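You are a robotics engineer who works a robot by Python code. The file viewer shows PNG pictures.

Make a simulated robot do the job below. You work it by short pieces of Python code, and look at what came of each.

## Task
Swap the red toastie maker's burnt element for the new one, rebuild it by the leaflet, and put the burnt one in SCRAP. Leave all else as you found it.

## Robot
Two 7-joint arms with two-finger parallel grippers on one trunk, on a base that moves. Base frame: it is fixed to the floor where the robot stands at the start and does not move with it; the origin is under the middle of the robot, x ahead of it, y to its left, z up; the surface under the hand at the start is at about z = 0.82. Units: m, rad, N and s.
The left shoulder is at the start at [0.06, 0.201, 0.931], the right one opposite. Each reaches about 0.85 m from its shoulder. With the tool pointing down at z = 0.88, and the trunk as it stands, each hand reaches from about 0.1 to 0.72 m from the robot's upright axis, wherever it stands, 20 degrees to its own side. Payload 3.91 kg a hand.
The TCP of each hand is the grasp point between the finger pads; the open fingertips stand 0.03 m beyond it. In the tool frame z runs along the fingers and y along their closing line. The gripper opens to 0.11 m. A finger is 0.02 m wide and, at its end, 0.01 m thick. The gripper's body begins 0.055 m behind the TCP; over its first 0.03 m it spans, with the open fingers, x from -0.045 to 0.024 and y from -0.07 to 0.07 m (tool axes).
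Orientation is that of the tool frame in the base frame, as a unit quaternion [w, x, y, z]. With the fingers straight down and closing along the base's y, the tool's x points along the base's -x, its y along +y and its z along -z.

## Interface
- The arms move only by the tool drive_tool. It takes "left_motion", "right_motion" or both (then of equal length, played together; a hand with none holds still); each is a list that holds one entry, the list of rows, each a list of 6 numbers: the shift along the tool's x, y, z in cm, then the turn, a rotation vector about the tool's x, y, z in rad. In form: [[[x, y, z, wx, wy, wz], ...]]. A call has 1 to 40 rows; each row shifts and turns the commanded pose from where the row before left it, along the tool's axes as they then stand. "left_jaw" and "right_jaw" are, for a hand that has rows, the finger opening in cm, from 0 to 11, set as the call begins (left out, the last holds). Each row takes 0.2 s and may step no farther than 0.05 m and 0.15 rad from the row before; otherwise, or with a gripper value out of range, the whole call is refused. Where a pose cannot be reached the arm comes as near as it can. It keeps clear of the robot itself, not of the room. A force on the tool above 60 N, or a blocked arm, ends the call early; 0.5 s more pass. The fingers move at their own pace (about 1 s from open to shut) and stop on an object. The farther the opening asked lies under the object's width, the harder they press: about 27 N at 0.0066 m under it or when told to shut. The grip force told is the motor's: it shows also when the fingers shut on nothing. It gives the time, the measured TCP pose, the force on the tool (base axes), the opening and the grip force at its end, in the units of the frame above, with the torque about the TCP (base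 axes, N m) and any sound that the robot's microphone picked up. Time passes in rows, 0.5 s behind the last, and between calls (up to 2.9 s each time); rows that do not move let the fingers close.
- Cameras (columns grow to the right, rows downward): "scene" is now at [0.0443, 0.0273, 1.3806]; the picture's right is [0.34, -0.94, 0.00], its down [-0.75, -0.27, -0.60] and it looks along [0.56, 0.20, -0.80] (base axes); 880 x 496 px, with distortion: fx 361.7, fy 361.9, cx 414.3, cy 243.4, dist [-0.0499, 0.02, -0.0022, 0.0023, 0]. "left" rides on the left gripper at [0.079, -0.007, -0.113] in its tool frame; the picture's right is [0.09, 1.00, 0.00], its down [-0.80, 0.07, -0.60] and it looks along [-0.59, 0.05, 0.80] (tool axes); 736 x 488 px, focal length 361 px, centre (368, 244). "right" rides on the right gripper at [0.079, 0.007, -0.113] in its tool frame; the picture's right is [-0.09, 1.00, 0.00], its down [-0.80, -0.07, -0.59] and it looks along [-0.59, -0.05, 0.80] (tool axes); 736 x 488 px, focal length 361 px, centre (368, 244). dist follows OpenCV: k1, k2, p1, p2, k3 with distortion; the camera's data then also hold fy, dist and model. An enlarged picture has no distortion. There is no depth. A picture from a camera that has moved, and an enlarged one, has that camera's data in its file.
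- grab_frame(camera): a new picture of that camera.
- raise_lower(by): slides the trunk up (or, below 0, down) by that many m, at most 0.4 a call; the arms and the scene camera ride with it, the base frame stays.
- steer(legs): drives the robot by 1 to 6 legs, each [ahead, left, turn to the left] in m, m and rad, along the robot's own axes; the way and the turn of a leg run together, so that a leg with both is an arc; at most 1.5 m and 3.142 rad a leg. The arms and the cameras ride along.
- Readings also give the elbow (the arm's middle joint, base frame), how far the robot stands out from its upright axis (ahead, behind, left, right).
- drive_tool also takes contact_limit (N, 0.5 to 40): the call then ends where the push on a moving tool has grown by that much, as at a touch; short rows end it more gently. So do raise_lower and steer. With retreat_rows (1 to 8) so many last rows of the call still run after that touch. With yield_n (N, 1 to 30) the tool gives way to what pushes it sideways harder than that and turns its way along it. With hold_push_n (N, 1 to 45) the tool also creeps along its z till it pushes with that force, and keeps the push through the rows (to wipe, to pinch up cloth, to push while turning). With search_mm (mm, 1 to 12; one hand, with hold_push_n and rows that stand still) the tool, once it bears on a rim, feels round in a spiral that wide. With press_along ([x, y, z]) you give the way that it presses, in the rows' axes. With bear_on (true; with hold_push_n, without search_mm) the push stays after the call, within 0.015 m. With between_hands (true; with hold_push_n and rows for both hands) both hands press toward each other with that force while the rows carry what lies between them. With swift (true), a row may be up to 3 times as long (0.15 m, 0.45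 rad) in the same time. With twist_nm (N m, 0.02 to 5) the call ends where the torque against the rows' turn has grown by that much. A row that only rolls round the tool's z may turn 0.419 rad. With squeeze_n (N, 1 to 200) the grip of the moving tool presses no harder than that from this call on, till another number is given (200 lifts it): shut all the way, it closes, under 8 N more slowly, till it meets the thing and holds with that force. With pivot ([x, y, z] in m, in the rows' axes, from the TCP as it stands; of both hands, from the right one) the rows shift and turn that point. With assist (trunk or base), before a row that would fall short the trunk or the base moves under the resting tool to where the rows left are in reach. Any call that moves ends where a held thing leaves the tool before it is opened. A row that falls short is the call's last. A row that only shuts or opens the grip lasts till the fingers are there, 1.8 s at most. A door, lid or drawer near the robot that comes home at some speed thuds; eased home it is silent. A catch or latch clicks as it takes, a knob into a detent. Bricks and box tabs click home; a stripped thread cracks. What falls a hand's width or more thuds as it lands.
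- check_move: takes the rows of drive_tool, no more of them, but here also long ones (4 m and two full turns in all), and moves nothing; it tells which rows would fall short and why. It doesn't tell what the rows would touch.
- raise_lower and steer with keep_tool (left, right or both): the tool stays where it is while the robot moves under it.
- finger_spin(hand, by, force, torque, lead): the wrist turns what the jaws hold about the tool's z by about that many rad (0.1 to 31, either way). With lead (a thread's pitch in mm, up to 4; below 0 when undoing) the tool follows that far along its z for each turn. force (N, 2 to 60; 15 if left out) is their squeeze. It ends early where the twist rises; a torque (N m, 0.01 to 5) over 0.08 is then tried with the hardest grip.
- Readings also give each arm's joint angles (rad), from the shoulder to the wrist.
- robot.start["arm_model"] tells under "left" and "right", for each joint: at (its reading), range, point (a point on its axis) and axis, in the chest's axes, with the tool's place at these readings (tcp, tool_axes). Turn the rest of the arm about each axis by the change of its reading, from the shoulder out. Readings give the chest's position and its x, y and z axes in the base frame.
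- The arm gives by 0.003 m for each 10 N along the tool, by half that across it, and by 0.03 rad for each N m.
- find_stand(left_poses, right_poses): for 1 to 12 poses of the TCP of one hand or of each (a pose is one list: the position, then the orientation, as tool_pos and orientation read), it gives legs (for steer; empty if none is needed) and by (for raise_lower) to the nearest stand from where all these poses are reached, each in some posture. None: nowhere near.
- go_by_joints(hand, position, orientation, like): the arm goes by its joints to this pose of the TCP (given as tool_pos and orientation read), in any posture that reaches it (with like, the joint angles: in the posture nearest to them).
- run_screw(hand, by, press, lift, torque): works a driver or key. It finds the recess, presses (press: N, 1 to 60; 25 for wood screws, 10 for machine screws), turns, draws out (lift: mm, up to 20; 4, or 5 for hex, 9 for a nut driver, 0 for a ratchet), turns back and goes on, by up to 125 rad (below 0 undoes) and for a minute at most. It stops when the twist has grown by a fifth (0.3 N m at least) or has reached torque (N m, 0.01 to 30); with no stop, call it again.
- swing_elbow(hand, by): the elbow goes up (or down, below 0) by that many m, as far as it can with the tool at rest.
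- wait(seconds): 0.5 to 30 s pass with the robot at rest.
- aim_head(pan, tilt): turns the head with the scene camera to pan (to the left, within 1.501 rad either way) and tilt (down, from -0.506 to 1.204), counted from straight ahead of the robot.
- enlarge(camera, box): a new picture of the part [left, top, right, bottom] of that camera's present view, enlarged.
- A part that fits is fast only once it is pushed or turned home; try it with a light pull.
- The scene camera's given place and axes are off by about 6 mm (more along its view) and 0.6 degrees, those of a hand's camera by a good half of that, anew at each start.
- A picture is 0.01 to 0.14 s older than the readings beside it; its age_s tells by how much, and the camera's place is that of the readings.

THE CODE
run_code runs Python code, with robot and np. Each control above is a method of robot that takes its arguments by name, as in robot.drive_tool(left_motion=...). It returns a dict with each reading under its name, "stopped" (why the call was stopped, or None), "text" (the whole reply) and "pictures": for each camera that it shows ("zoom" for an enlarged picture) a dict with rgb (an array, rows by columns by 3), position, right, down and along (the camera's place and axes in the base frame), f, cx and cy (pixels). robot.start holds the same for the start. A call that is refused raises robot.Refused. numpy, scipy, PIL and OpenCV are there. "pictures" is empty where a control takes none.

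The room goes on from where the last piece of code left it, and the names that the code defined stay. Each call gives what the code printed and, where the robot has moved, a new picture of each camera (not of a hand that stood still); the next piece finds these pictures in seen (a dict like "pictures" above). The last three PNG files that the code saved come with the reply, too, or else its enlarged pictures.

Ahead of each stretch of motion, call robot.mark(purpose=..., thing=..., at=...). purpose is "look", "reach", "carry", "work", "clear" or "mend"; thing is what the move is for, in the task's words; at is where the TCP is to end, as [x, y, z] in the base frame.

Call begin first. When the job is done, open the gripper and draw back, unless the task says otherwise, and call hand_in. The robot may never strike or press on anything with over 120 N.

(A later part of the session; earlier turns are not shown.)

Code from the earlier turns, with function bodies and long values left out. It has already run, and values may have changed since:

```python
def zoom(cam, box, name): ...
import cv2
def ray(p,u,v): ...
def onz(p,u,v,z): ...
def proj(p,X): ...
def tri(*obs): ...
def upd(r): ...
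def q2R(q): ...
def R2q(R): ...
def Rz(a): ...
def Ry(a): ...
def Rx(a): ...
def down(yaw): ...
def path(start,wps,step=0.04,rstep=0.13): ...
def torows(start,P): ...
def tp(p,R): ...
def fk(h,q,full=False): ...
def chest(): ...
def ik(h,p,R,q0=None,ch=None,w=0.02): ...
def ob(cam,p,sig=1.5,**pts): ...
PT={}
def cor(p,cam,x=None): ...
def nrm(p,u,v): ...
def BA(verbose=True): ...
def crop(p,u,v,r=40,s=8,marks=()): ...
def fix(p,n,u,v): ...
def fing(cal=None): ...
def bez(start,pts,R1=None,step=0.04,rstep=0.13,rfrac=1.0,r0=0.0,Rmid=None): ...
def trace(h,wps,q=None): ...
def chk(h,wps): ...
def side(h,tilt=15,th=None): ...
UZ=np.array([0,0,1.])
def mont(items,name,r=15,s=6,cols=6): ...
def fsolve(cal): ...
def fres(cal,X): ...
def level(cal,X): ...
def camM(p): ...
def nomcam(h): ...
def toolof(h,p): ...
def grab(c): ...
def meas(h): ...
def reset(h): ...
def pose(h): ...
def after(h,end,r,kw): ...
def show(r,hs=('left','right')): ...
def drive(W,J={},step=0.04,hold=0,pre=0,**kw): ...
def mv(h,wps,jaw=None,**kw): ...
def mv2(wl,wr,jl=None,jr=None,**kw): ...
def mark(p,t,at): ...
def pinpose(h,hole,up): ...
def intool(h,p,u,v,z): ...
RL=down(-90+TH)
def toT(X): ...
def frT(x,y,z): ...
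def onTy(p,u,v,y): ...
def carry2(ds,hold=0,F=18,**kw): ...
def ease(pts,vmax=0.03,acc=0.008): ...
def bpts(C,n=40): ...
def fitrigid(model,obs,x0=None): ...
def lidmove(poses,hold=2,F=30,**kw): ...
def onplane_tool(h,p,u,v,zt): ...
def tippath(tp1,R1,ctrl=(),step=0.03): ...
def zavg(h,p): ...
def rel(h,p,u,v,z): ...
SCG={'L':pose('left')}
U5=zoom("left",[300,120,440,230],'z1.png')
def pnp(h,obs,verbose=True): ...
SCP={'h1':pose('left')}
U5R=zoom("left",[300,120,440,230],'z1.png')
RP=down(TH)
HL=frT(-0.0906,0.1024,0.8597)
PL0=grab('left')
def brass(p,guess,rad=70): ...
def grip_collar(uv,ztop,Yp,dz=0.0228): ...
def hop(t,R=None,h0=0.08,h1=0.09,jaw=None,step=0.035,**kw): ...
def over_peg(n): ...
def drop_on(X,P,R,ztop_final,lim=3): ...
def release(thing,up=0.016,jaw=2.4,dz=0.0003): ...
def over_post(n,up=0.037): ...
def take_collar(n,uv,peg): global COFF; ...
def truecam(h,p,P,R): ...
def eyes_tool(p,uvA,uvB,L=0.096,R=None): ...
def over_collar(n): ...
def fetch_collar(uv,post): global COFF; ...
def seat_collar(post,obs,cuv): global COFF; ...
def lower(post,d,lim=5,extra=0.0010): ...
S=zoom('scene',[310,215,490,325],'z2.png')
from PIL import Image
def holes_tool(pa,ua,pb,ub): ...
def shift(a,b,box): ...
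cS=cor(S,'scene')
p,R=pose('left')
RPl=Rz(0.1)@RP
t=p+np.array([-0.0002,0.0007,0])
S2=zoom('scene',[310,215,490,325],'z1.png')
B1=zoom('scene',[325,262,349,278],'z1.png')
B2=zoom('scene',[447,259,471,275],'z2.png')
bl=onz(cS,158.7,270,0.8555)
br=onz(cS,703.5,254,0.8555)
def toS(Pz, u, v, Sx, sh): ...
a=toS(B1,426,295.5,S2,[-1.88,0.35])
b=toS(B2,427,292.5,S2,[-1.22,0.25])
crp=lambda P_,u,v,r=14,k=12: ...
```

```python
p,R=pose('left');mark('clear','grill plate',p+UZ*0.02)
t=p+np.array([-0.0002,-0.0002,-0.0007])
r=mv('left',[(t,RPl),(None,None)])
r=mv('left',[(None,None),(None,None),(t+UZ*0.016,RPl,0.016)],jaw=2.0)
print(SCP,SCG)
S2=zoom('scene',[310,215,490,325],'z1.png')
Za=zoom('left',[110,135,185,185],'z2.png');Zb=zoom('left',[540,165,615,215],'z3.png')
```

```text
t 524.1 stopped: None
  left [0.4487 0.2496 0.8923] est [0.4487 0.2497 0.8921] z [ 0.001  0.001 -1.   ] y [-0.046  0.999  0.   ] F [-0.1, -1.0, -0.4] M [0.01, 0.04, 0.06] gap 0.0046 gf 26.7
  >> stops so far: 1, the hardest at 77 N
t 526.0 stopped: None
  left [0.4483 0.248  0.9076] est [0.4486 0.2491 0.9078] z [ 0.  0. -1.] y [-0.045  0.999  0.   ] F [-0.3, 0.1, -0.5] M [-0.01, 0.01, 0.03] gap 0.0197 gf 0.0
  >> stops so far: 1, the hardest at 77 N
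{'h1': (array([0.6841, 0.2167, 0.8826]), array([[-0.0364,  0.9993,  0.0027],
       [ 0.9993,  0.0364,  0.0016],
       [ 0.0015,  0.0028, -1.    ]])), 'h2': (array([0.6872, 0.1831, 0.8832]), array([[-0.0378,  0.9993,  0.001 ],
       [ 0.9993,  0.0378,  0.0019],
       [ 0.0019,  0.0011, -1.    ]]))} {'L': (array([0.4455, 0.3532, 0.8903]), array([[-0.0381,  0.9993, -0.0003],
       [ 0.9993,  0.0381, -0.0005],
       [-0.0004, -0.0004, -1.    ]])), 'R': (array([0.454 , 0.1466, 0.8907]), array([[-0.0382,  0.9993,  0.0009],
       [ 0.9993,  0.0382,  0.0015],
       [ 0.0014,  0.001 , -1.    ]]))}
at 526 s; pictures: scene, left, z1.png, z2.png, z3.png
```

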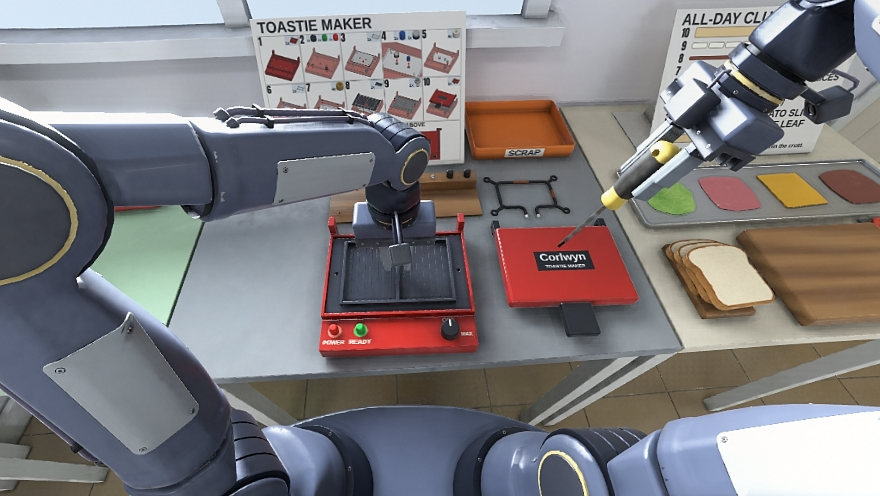

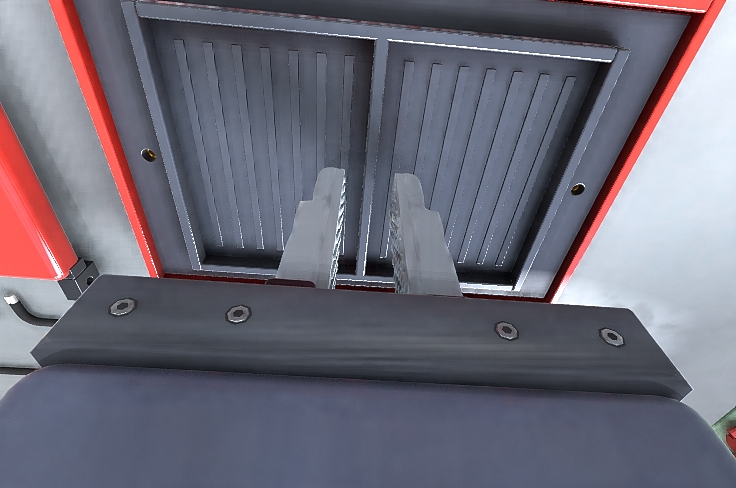

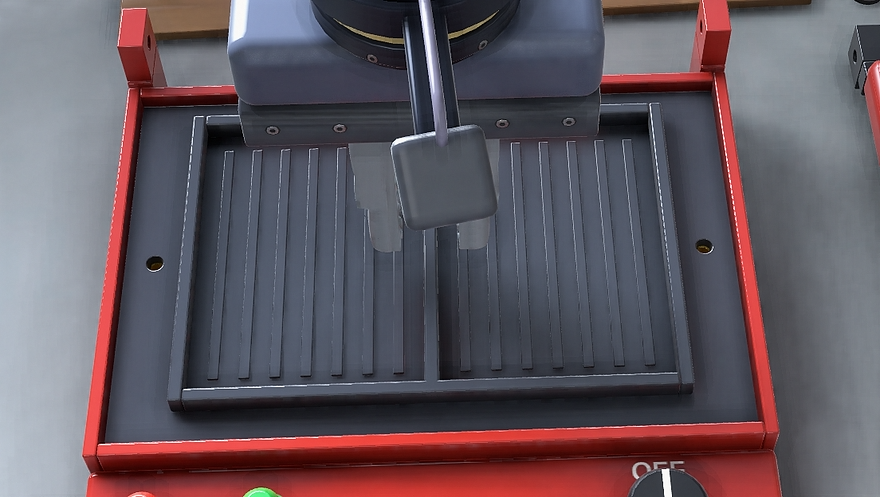

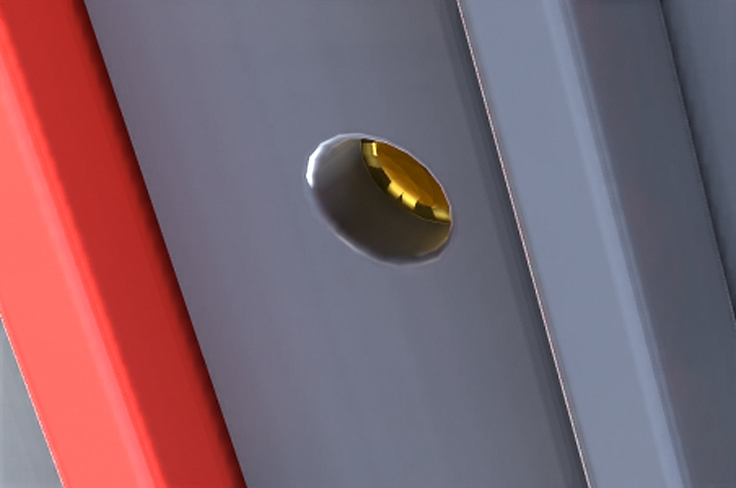

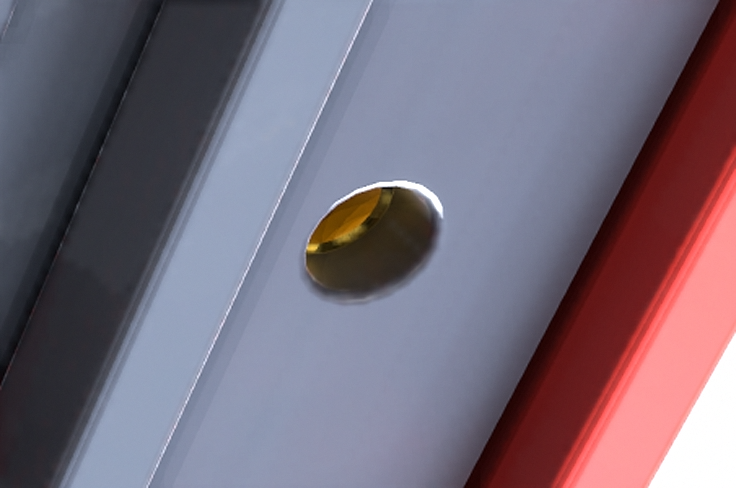

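```python
SB=[300,120,440,230]
t=SCP['h1'][0]+UZ*0.016;mark('reach','screw',SCP['h1'][0])
p,R0=pose('left')
w=bez((p,R0),[p+UZ*0.07+np.array([0.02,0,0]),t+UZ*0.09+np.array([-0.03,0,0]),t],RL,step=0.025,r0=0.05,rfrac=0.85)
print([np.round(q[0],3).tolist() for q in w])
r=mv('left',w,jaw=2.0)
U1=zoom('left',SB,'z1.png')
Image.fromarray(np.hstack([U5['rgb'],U5R['rgb']])).save('z2.png')
```

```text
[[0.456, 0.249, 0.923], [0.469, 0.247, 0.936], [0.484, 0.245, 0.946], [0.5, 0.243, 0.953], [0.516, 0.24, 0.958], [0.534, 0.237, 0.961], [0.551, 0.235, 0.963], [0.569, 0.232, 0.963], [0.586, 0.229, 0.962], [0.603, 0.227, 0.959], [0.62, 0.224, 0.955], [0.637, 0.222, 0.948], [0.652, 0.22, 0.94], [0.666, 0.218, 0.928], [0.677, 0.217, 0.915], [0.684, 0.217, 0.899]]
t 529.6 stopped: None
  left [0.6835 0.2164 0.8978] est [0.6839 0.2167 0.8984] z [ 0.003  0.004 -1.   ] y [0.999 0.036 0.003] F [-0.3, 0.9, 0.2] M [-0.01, 0.0, 0.01] gap 0.0197 gf 0.1
  >> stops so far: 1, the hardest at 77 N
at 530 s; pictures: scene, left, z1.png, z2.png
```

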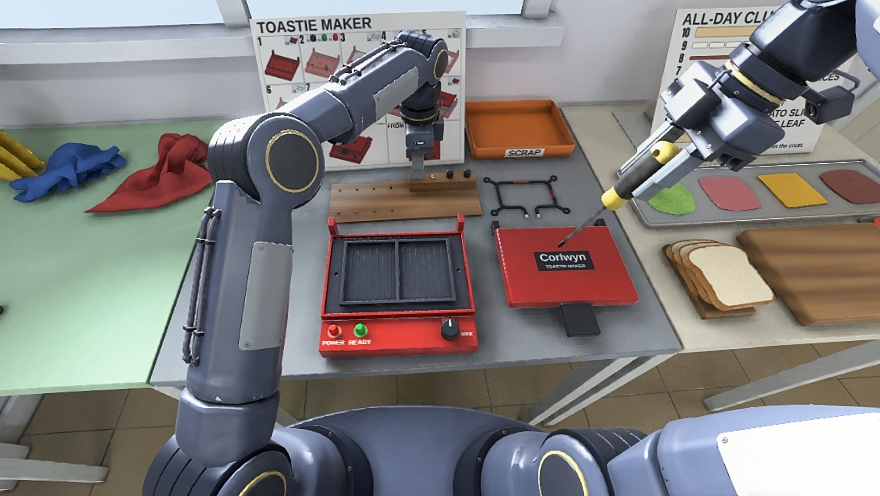

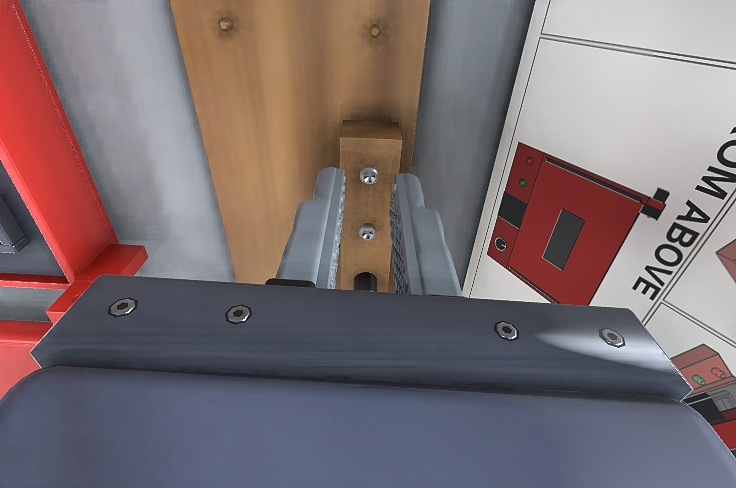

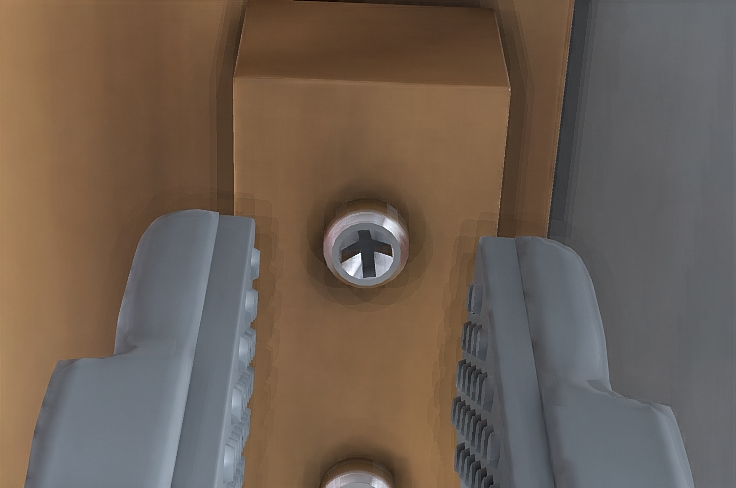

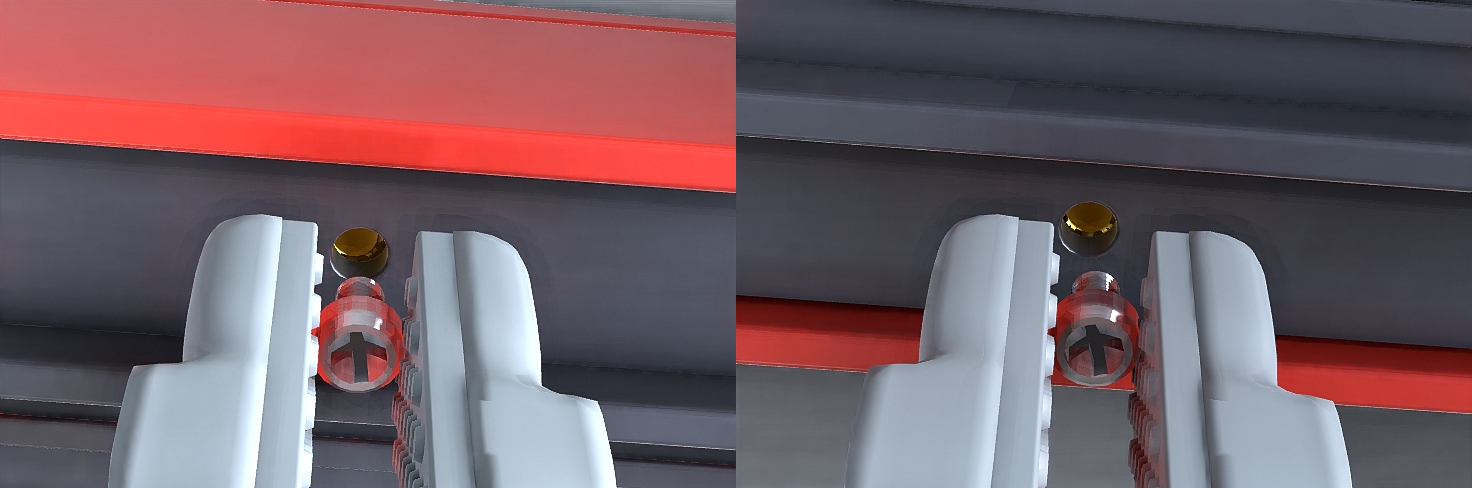

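```python
p,R=pose('left')
o=onplane_tool('left',U1,366,253,0.0415);print(o, onplane_tool('left',U5,360,357,0.0223))
t=p+R@np.array([o[0],o[1],0]);t[2]=0.8812;mark('reach','screw',t)
r=mv('left',[(t+UZ*0.005,RL,0.006),(t,RL,0.0015)],contact_limit=3)
U2=zoom('left',SB,'z1.png')
```

```text
[0.0011 0.0006 0.0415] [-0.0004  0.0002  0.0223]
t 531.2 stopped: None
  left [0.6833 0.2176 0.8814] est [0.6843 0.2178 0.8812] z [ 0.004  0.003 -1.   ] y [0.999 0.036 0.004] F [-0.3, -0.2, 0.6] M [0.04, -0.03, -0.03] gap 0.0197 gf 0.1
  >> stops so far: 1, the hardest at 77 N
at 531 s; pictures: scene, left, z1.png
```

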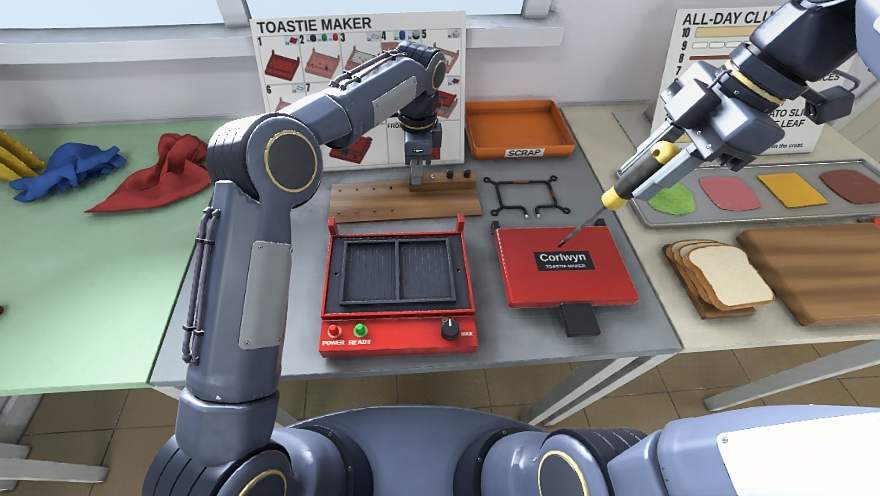

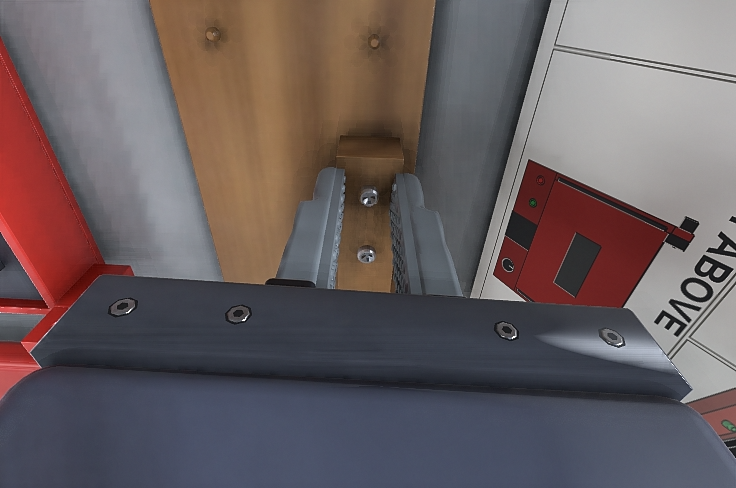

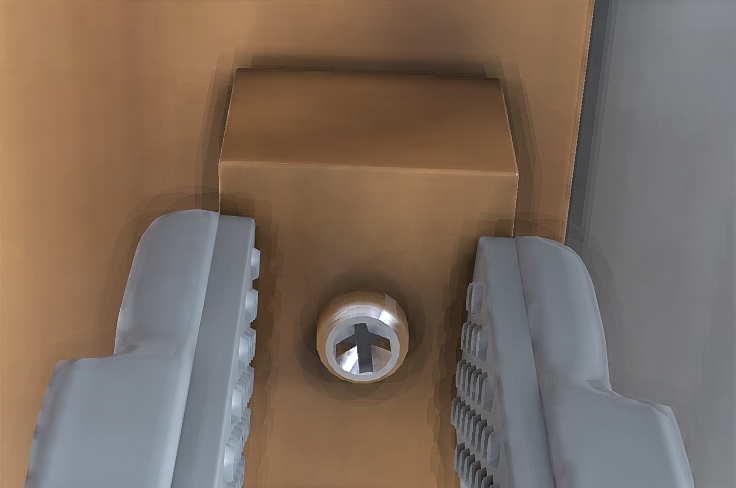

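```python
p,R=pose('left')
r=mv('left',[(p-UZ*0.002,RL,0.0007)],contact_limit=2)
print(pose('left')[0]-p)
r=mv('left',[(None,None)]*3,jaw=0)
U3=zoom('left',SB,'z1.png')
```

```text
t 532.4 stopped: stopped in row 3 (left hand): the force on the tool changed by as much as was asked; the commanded pose now lies on the row's line, as far along as the tool got
  left [0.6837 0.2174 0.8809] est [0.6837 0.2174 0.8809] z [ 0.004  0.003 -1.   ] y [0.999 0.036 0.004] F [0.0, 0.3, -0.5] M [0.01, 0.03, 0.02] gap 0.0197 gf 0.0
  >> stops so far: 1, the hardest at 77 N
  >> stopped in row 3 (left hand): the force on the tool changed by as much as was asked; the commanded pose now lies on the row's line, as far along as the tool got
[-0.0006 -0.0003 -0.0003]
t 533.8 stopped: None
  left [0.6835 0.218  0.8813] est [0.6836 0.2177 0.8811] z [ 0.002  0.003 -1.   ] y [0.999 0.037 0.002] F [-0.5, 0.2, 0.1] M [0.0, -0.02, 0.03] gap 0.0079 gf 27.2
  >> left_mean force: [-0.1, -0.15, 0.0]
  >> right_mean force: [0.27, -0.06, -0.78]
  >> stops so far: 1, the hardest at 77 N
at 534 s; pictures: scene, left, z1.png
```

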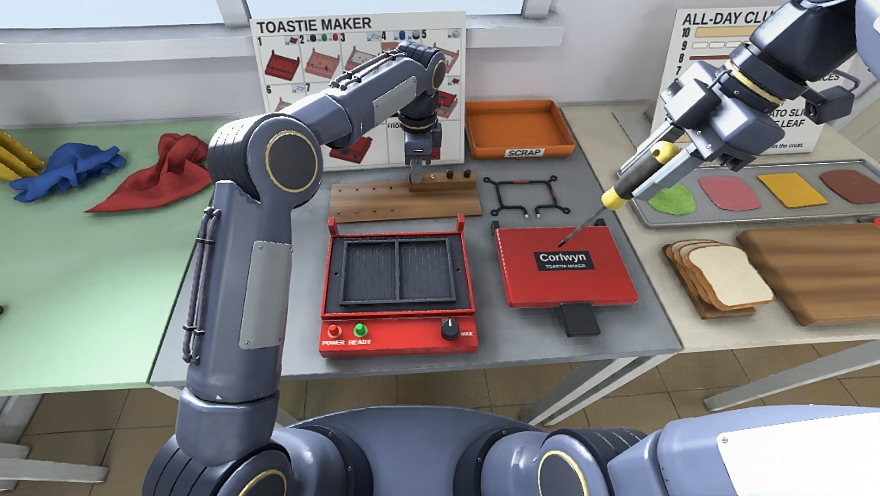

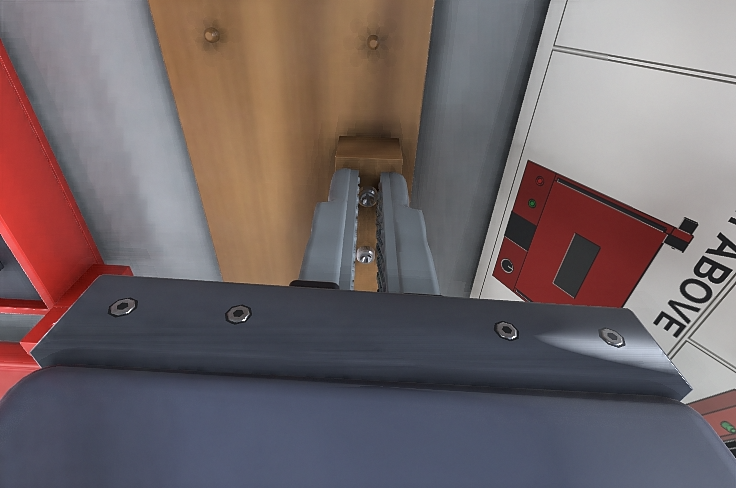

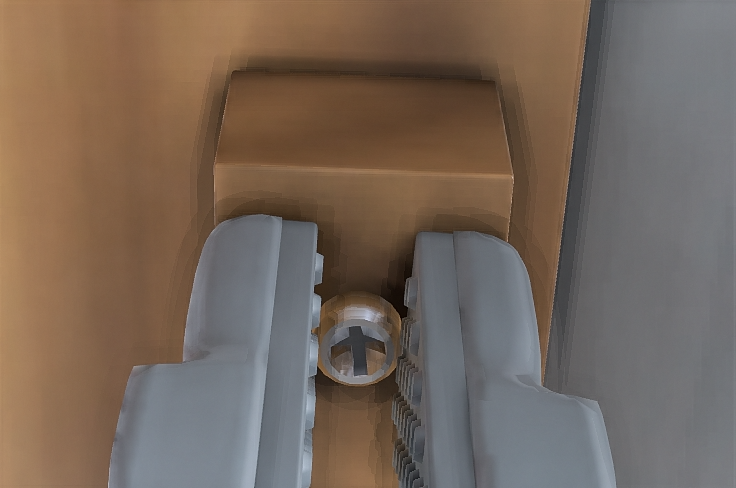

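```python
p,R=pose('left');SHO=onplane_tool('left',U3,359,351,0.0245);print(SHO)
t=SCG['L'][0].copy();t[2]=0.9035;t[:2]+=(R@np.array([-0.0004,0.0002,0])-R@np.array([SHO[0],SHO[1],0]))[:2]
mark('carry','screw',t-UZ*0.011)
r=mv('left',[(p+UZ*0.004,R,0.004),(p+UZ*0.013,R,0.009)])
assert 0.006<r['left_finger_gap']<0.01
a,Ra=pose('left')
w=bez((a,Ra),[a+UZ*0.085,t+UZ*0.075,t],RL,step=0.03,r0=0.05,rfrac=0.85)
print([np.round(q[0],3).tolist() for q in w])
r=mv('left',w)
U4=zoom('left',SB,'z1.png');V1=zoom('scene',[310,250,370,290],'z2.png')
```

```text
[-0.001   0.0002  0.0245]
t 534.8 stopped: None
  left [0.6825 0.2179 0.8936] est [0.6832 0.2178 0.8939] z [ 0.002  0.004 -1.   ] y [0.999 0.037 0.002] F [0.2, -0.1, -0.2] M [-0.07, 0.0, -0.07] gap 0.0079 gf 27.1
  >> stops so far: 1, the hardest at 77 N
[[0.674, 0.223, 0.921], [0.653, 0.235, 0.938], [0.63, 0.248, 0.948], [0.605, 0.263, 0.955], [0.579, 0.277, 0.958], [0.554, 0.292, 0.959], [0.528, 0.306, 0.957], [0.503, 0.321, 0.952], [0.479, 0.335, 0.944], [0.457, 0.347, 0.929], [0.445, 0.354, 0.904]]
t 537.5 stopped: None
  left [0.4455 0.3552 0.9045] est [0.4455 0.3541 0.9038] z [-0.003  0.002 -1.   ] y [ 0.999  0.036 -0.003] F [0.7, 0.1, -0.1] M [0.02, 0.01, -0.01] gap 0.0079 gf 26.8
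  >> stops so far: 1, the hardest at 77 N
at 537 s; pictures: scene, left, z1.png, z2.png
```

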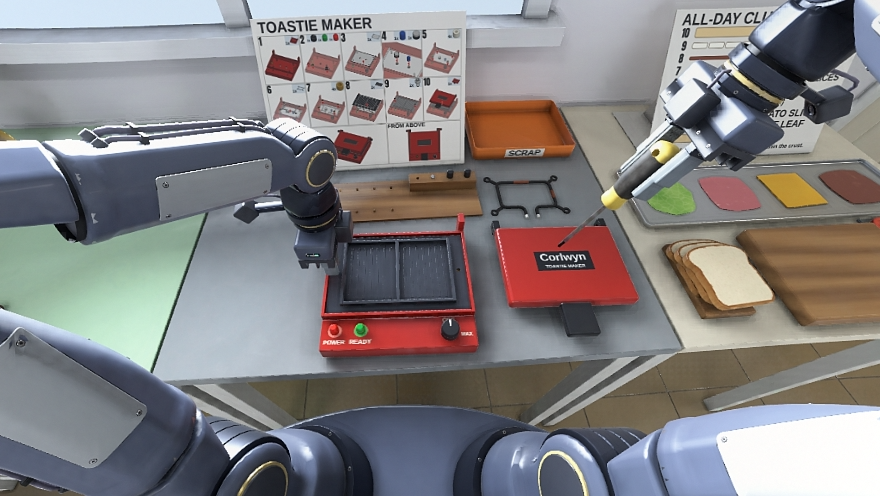

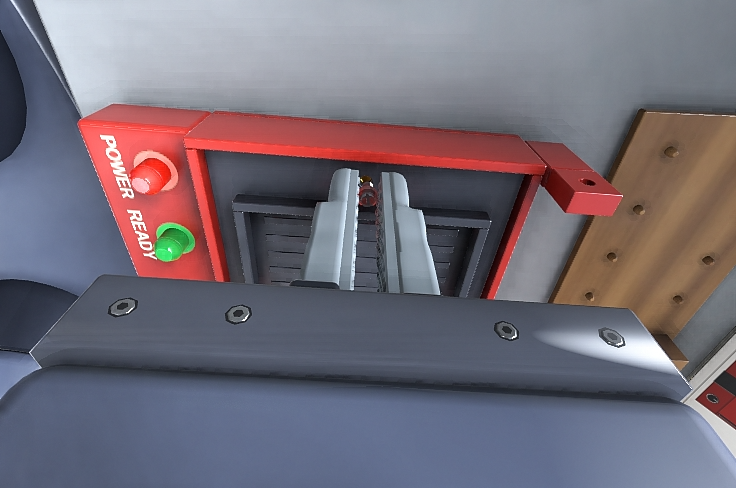

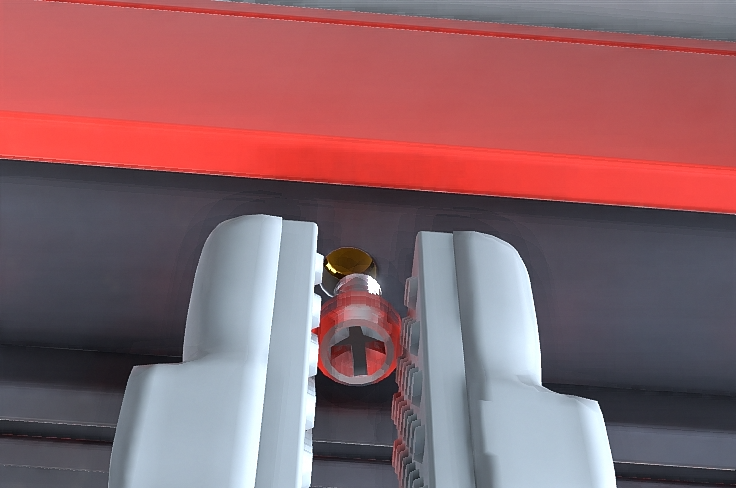

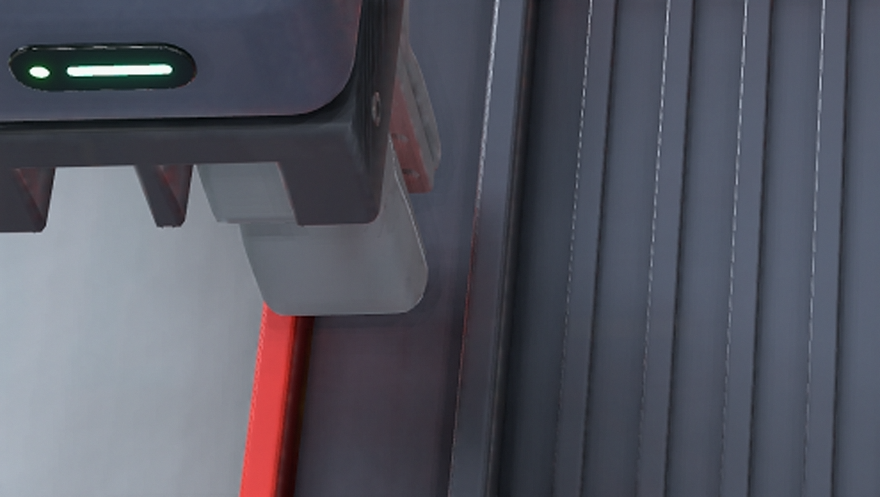

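```python
print({k:v.round(4).tolist() for k,v in PT.items()})
Za=zoom('left',[510,120,640,230],'z1.png');Zb=zoom('left',[160,100,280,220],'z2.png')
U4b=zoom('left',[338,160,398,215],'z3.png')
print(toolof('left',U5)[0],toolof('left',U5R)[0],toolof('left',U4)[0])
```

```text
{'LK_ib': [0.5442, 0.3517, 0.8906], 'LL_ib': [0.5454, 0.3654, 0.8892], 'LL_if': [0.5259, 0.3647, 0.8894], 'LL_ob': [0.5449, 0.3751, 0.8891], 'LL_of': [0.5256, 0.3743, 0.8893], 'RK_ib': [0.5521, 0.1581, 0.8908], 'RL_ib': [0.554, 0.1456, 0.8892], 'RL_if': [0.5344, 0.1447, 0.8894], 'RL_ob': [0.5544, 0.1363, 0.8892], 'RL_of': [0.5348, 0.135, 0.8894], 'Rpin': [0.5453, 0.1203, 0.8786], 'bBL': [0.6915, 0.4015, 0.8273], 'bFR': [0.6044, 0.0861, 0.827], 'blkFL': [0.6672, 0.2332, 0.8522], 'blkFR': [0.6769, 0.0938, 0.8524], 'dhole': [0.3219, 0.5413, 0.855], 'dtip': [0.5002, 0.6069, 0.828], 'e1': [0.6943, 0.5498, 0.825], 'e2': [0.6911, 0.4541, 0.825], 'e3': [0.5441, 0.554, 0.8251], 'e4': [0.5415, 0.4585, 0.825], 'h1': [0.6822, 0.2165, 0.8523], 'h2': [0.6845, 0.1845, 0.8523], 'h3': [0.6872, 0.1486, 0.8523], 'h4': [0.6899, 0.1128, 0.8522], 'knobI': [0.348, 0.1691, 0.8706], 'lampG': [0.3467, 0.3053, 0.8687], 'lampR': [0.3442, 0.3443, 0.8708], 'tFL': [0.3149, 0.3655, 0.851], 'tFR': [0.3256, 0.1256, 0.8509], 'Lpin': [0.5347, 0.39, 0.8792], 'blkBL': [0.6947, 0.235, 0.8523], 'blkBR': [0.7044, 0.0955, 0.8523], 'p1': [0.6064, 0.376, 0.8326], 'p2': [0.6091, 0.3403, 0.8325], 'p3': [0.6116, 0.3044, 0.8326], 'p4': [0.6141, 0.2686, 0.8325], 'p5': [0.6704, 0.3804, 0.8327], 'p6': [0.6729, 0.3446, 0.8326], 'p7': [0.6755, 0.309, 0.8325], 'p8': [0.6778, 0.2729, 0.8326]}
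[0.4455 0.3544 0.905 ] [0.455  0.1443 0.9076] [0.4456 0.3549 0.9045]
at 537 s; pictures: z1.png, z2.png, z3.png
```

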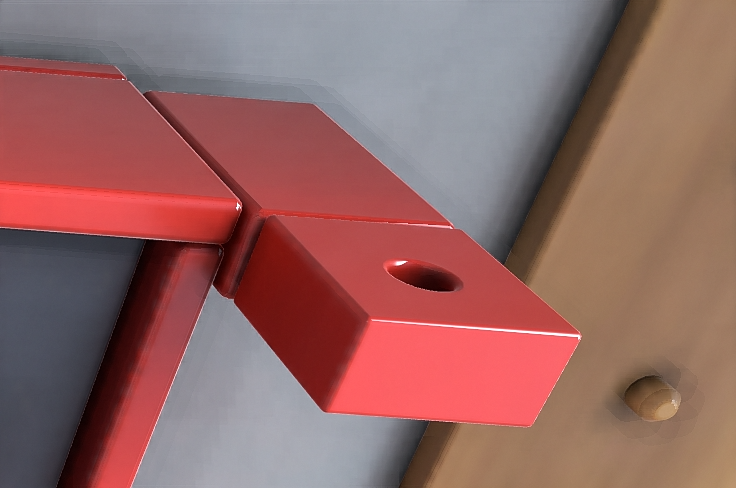

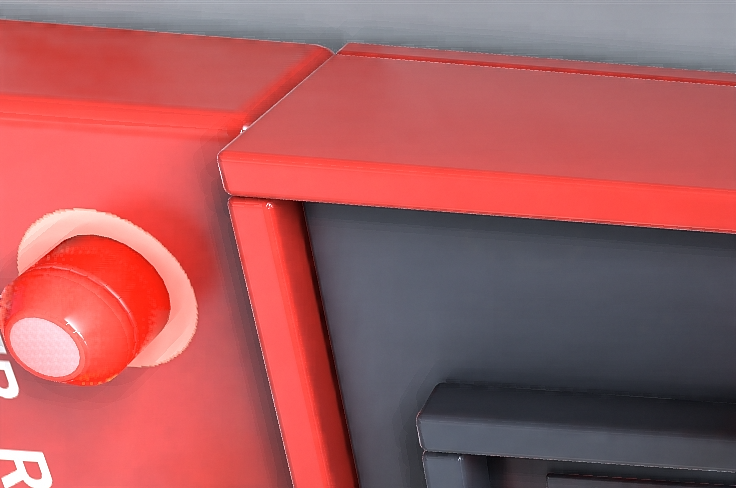

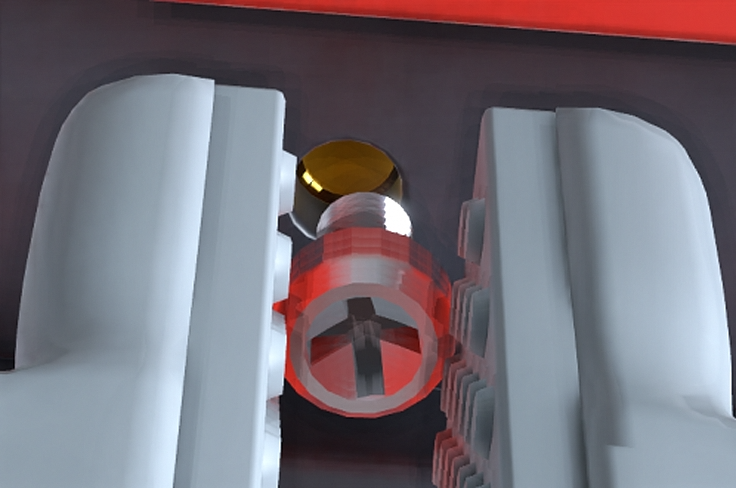

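```python
obs=[(Za,PT['LL_of'],370,319),(Za,PT['LL_ob'],581,336),(Za,PT['LL_if'],325,412),(Za,PT['LL_ib'],531,427),(Za,PT['p1'],659,404),(Zb,PT['lampR'],43,347),(U4b,HL,347,190)]
P,R=pnp('left',obs);print(P)
zh=(R.T@(HL-P))[2];print('hole depth',zh)
for z in (zh-0.0007,zh,zh+0.0007):print(onplane_tool('left',U4b,347,190,z))
print('head',onplane_tool('left',U4b,363,351,0.0245),'tip',onplane_tool('left',U4b,363.5,234,0.0365))
print('ref U5 head',onplane_tool('left',U5,360,357,0.0223),'hole',onplane_tool('left',U5,359.5,253,0.0453))
```

```text
pnp res [ -0.17   0.02  -0.62   0.03   0.03   0.15  -0.51   0.39  19.33 -35.51  -0.22  -0.24   0.96   0.61] dx [-0.6  0.4 -0.1 45.1 -5.4 14. ] true-est [-0.5  1.2  0.7]
[0.445  0.3553 0.9044]
hole depth 0.044633857174737356
[-0.0025 -0.0009  0.0439]
[-0.0028 -0.0009  0.0446]
[-0.0032 -0.0009  0.0453]
head [-0.0012 -0.      0.0245] tip [-0.0012 -0.0001  0.0365]
ref U5 head [-0.0004  0.0002  0.0223] hole [-0.0008  0.0001  0.0453]
at 537 s; pictures: none, as the robot has not moved
```

```python
obs[4]=(Za,PT['p2'],659,404)
P,R=pnp('left',obs);print(P)
zh=(R.T@(HL-P))[2];print('hole depth',zh)
o=onplane_tool('left',U4b,347,190,zh);print(o)
tip=np.array([-0.0012,-0.0001,0.0365]);print(R@(o-tip), R[:,2])
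```

```text
pnp res [-0.09 -0.08  0.06 -0.3  -0.03 -0.08 -0.08 -0.06 -0.01  0.63 -0.15  0.29  0.44 -0.37] dx [ 0.3  1.5 -0.4 -3.9  0.1 -0.8] true-est [0.4 2.3 0.4]
[0.4459 0.3564 0.9041]
hole depth 0.04445339082013026
[-0.0028 -0.0009  0.0445]
[-0.0008 -0.0016 -0.0079] [-0.0032 -0.0022 -1.    ]
at 537 s; pictures: none, as the robot has not moved
```

```python
p,R0=pose('left');t=p+np.array([-0.0008,-0.0016,-0.0064])
r=mv('left',[(t+UZ*0.003,R0,0.002),(t,R0,0.002)])
U4c=zoom('left',[338,160,398,215],'z3.png')
def ring(pic,c,r_,z,n=60):
    # pixels of a circle about tool point c at depth z
    P_,R_=toolof('left',pic);q=cor(pic,'left')
    return np.array([proj(q,P_+R_@np.array([c[0]+r_*np.cos(a),c[1]+r_*np.sin(a),z])) for a in np.linspace(0,2*np.pi,n)])
def overlay(pic,rings,f):
    im=pic['rgb'].copy()
    for k,g in enumerate(rings):
        for u,v in g: cv2.circle(im,(int(round(u)),int(round(v))),1,[(0,255,0),(0,255,255),(255,0,255)][k%3],-1)
    Image.fromarray(im).save(f)
overlay(U4c,[ring(U4c,tip,0.0029,0.038)],'z2.png')
Za=zoom('left',[510,120,640,230],'z1.png')
```

```text
t 538.4 stopped: None
  left [0.4457 0.3519 0.8989] est [0.4449 0.3524 0.8977] z [-0.002  0.002 -1.   ] y [ 0.999  0.036 -0.002] F [0.0, 1.0, 1.5] M [0.02, -0.03, 0.01] gap 0.0079 gf 26.7
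  >> stops so far: 1, the hardest at 77 N
at 538 s; pictures: scene, left, z3.png, z2.png, z1.png
```

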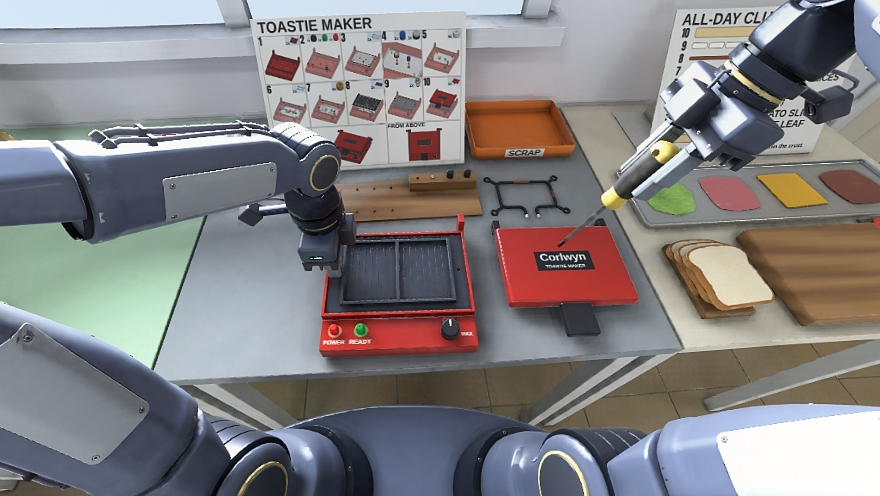

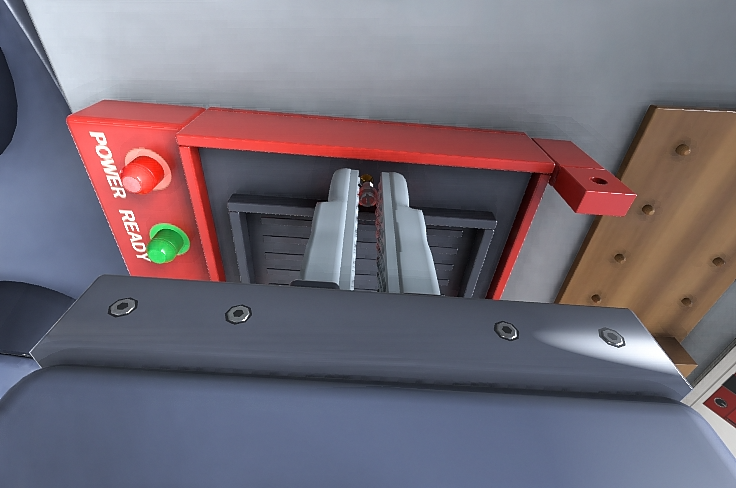

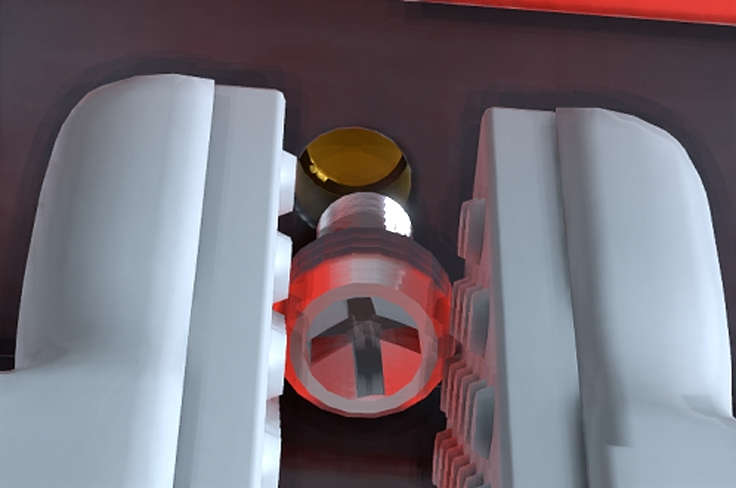

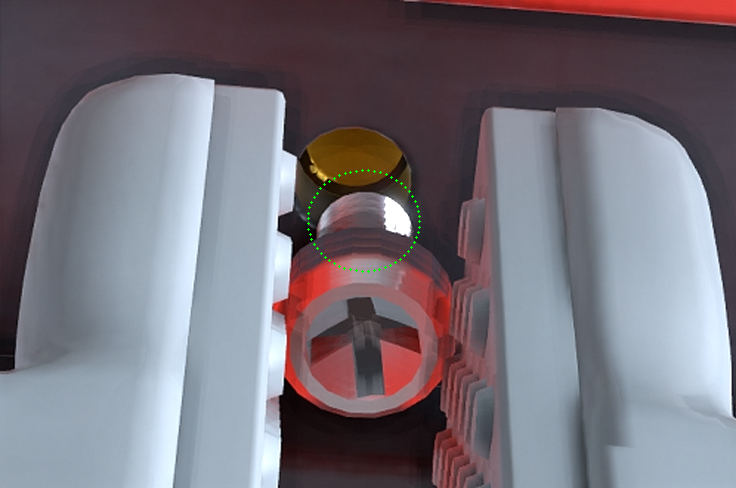

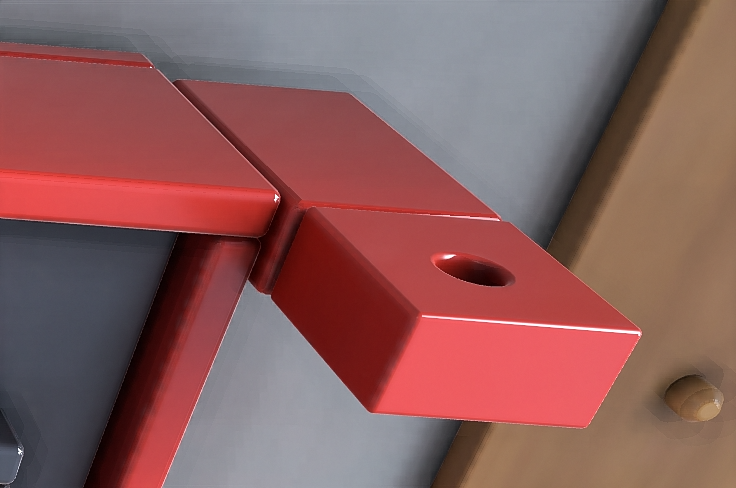

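```python
obs=[(Za,PT['LL_of'],421,315),(Za,PT['LL_ob'],641,333),(Za,PT['LL_if'],371,412),(Za,PT['LL_ib'],586,429),(Za,PT['p2'],702,405),(U4c,HL,353,178)]
Zb=zoom('left',[110,130,230,250],'z2.png')
P,R=pnp('left',obs);print(P)
zh=(R.T@(HL-P))[2];print('hole depth',zh)
o=onplane_tool('left',U4c,353,178,zh);print(o)
print(R@(o-tip), R[:,2])
print(r['text'] if 'text' in r else r)
```

```text
pnp res [-0.18 -0.05  0.17 -0.34 -0.02  0.06  0.06 -0.1  -0.08  0.41  0.09  0.02] dx [ 0.4  1.2 -1.  -3.5 -1.  -2.3] true-est [1.3 0.5 0.1]
[0.4462 0.3528 0.8978]
hole depth 0.03805675830176253
[ 0.0012 -0.0008  0.0381]
[-0.0008  0.0023 -0.0016] [-0.0014 -0.0006 -1.    ]
t: 538.4
left_tool_pos: [0.4455, 0.3522, 0.8992]
left_orientation: [-0.001, 0.695, 0.719, 0.0]
left_ft_force: [0.0, 1.0, 1.5]
left_moment: [0.02, -0.03, 0.01]
left_finger_gap: 0.0079
left_finger_force: 26.7
left_joint angles: [-0.269, 0.248, 0.141, 1.983, -0.403, 1.094, -0.904]
left_elbow: [0.2196, 0.5146, 1.2465]
right_tool_pos: [0.4511, -0.0593, 1.09]
right_orientation: [0.124, -0.696, 0.697, 0.122]
right_ft_force: [0.4, 0.5, -0.2]
right_moment: [-0.02, -0.01, -0.02]
right_finger_gap: 0.0328
right_finger_force: 26.6
right_joint angles: [-0.059, 0.005, -0.127, 1.424, 0.0, 1.709, -1.639]
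right_elbow: [0.1422, -0.0959, 1.2493]
left joints allow a turn about the tool's z of: [2.269, -4.014]
trunk travel left (down, up): [-0.376, 0.214]
robot x, y, heading: [0.081, 0.2203, -0.005]
stands out: [0.428, 0.287, 0.364, 0.423]
chest position: [0.0807, 0.2222, 0.9315]
chest axes: [[1.0, -0.0018, -0.0012], [0.0018, 1.0, 0.0004], [0.0012, -0.0004, 1.0]]
head pan, tilt: [0.0, 0.93]
stops so far: 1, the hardest at 77 N
at 538 s; pictures: z2.png
```

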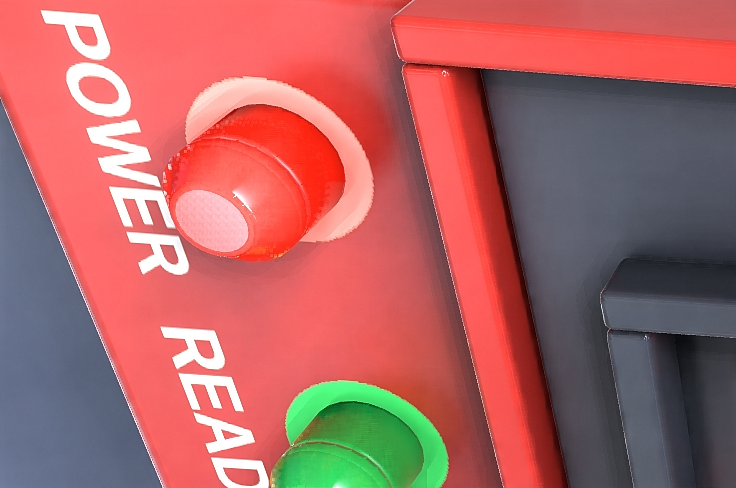

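```python
p,R0=pose('left');t=p+np.array([-0.0002,0.0013,0]);mark('carry','screw',t-UZ*0.0052)
r=mv('left',[(t,R0,0.002),(None,None),(t-UZ*0.0058,R0,0.001)],contact_limit=3)
print(pose('left')[0]-p)
U4c=zoom('left',[338,160,398,215],'z3.png');Za=zoom('left',[510,120,640,230],'z1.png')
```

```text
t 540.4 stopped: stopped in row 7 (left hand): the force on the tool changed by as much as was asked; the commanded pose now lies on the row's line, as far along as the tool got
  left [0.4451 0.3538 0.8934] est [0.4451 0.3538 0.8934] z [-0.003  0.001 -1.   ] y [ 0.999  0.036 -0.003] F [-2.4, -1.2, -1.4] M [-0.07, -0.03, 0.01] gap 0.0079 gf 26.8
  >> stops so far: 1, the hardest at 77 N
  >> stopped in row 7 (left hand): the force on the tool changed by as much as was asked; the commanded pose now lies on the row's line, as far along as the tool got
[ 0.0002  0.0014 -0.0043]
at 540 s; pictures: scene, left, z3.png, z1.png
```

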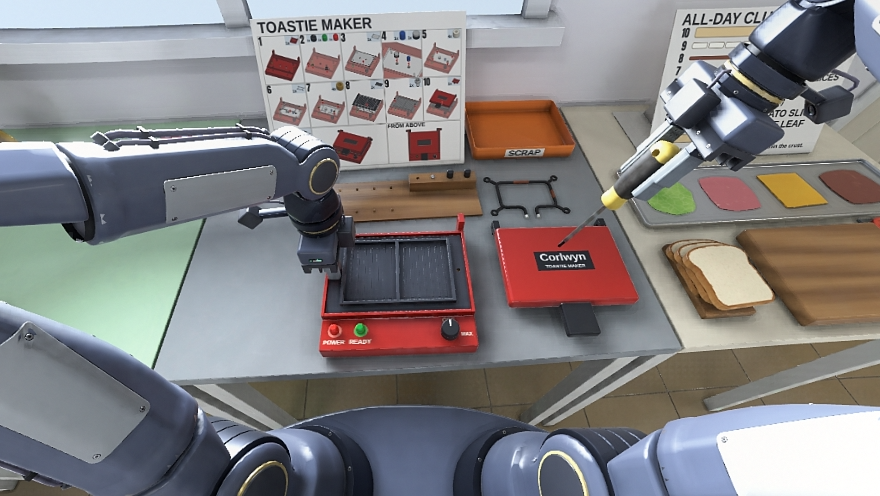

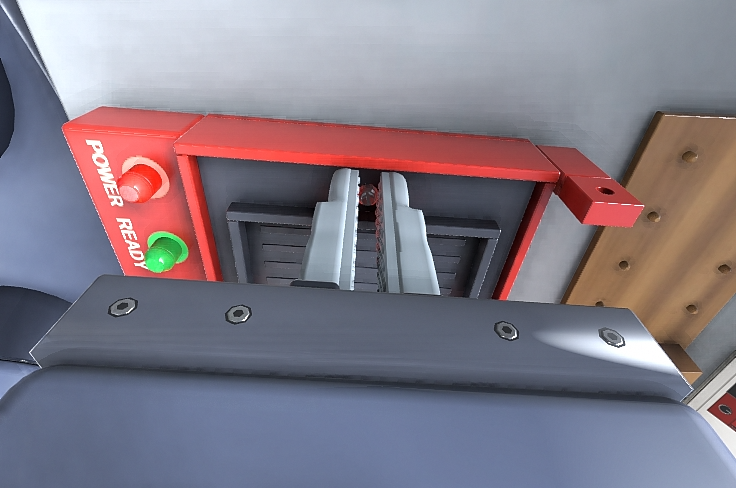

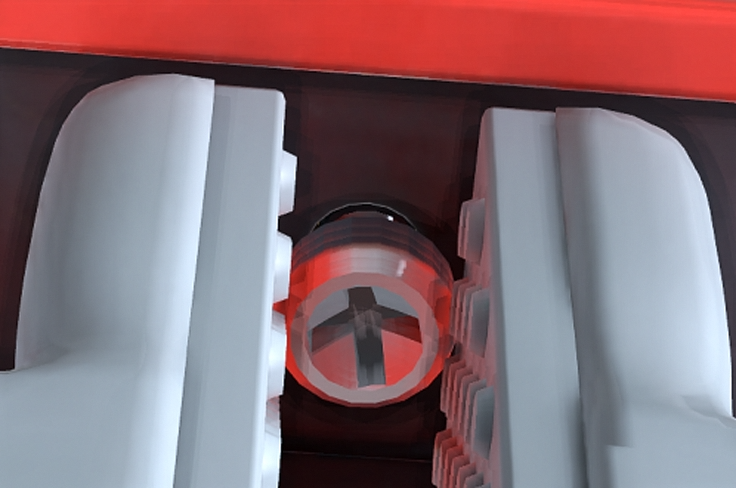

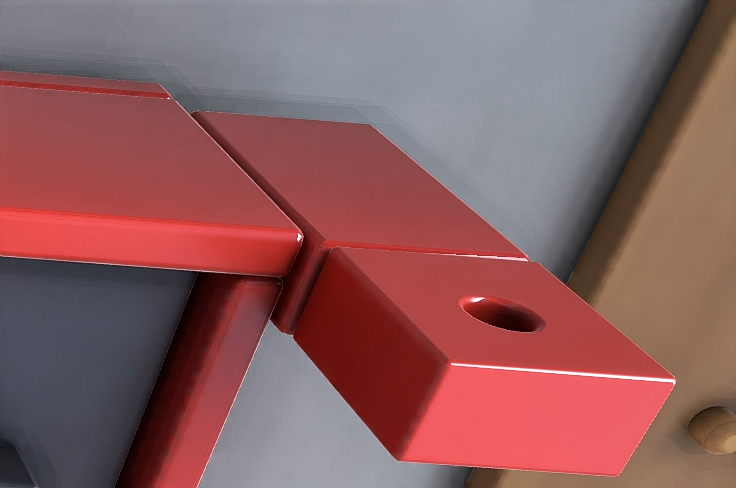

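```python
SCSET={'L':pose('left')}
release('screw',up=0.014,jaw=2.0,dz=0)
U5b=zoom('left',SB,'z2.png')
t=SCP['h2'][0].copy();t[2]=0.897;mark('reach','screw',SCP['h2'][0])
p,R0=pose('left')
w=bez((p,R0),[p+UZ*0.075,t+UZ*0.085,t],RL,step=0.035,r0=0.05,rfrac=0.85)
r=mv('left',w,jaw=2.0)
U1=zoom('left',SB,'z1.png');V1=zoom('scene',[310,250,370,290],'z3.png')
```

```text
t 541.9 stopped: None
  left [0.4436 0.3528 0.9078] est [0.4443 0.3533 0.9076] z [-0.004  0.001 -1.   ] y [ 0.999  0.037 -0.004] F [0.4, -0.3, 0.8] M [-0.04, 0.03, -0.01] gap 0.0197 gf 0.1
  >> stops so far: 1, the hardest at 77 N
t 544.4 stopped: None
  left [0.6866 0.1842 0.897 ] est [0.687  0.1835 0.897 ] z [-0.001 -0.004 -1.   ] y [ 0.999  0.045 -0.001] F [0.9, -0.4, -0.3] M [0.02, -0.03, 0.01] gap 0.0197 gf 0.1
  >> stops so far: 1, the hardest at 77 N
at 544 s; pictures: scene, left, z2.png, z1.png, z3.png
```

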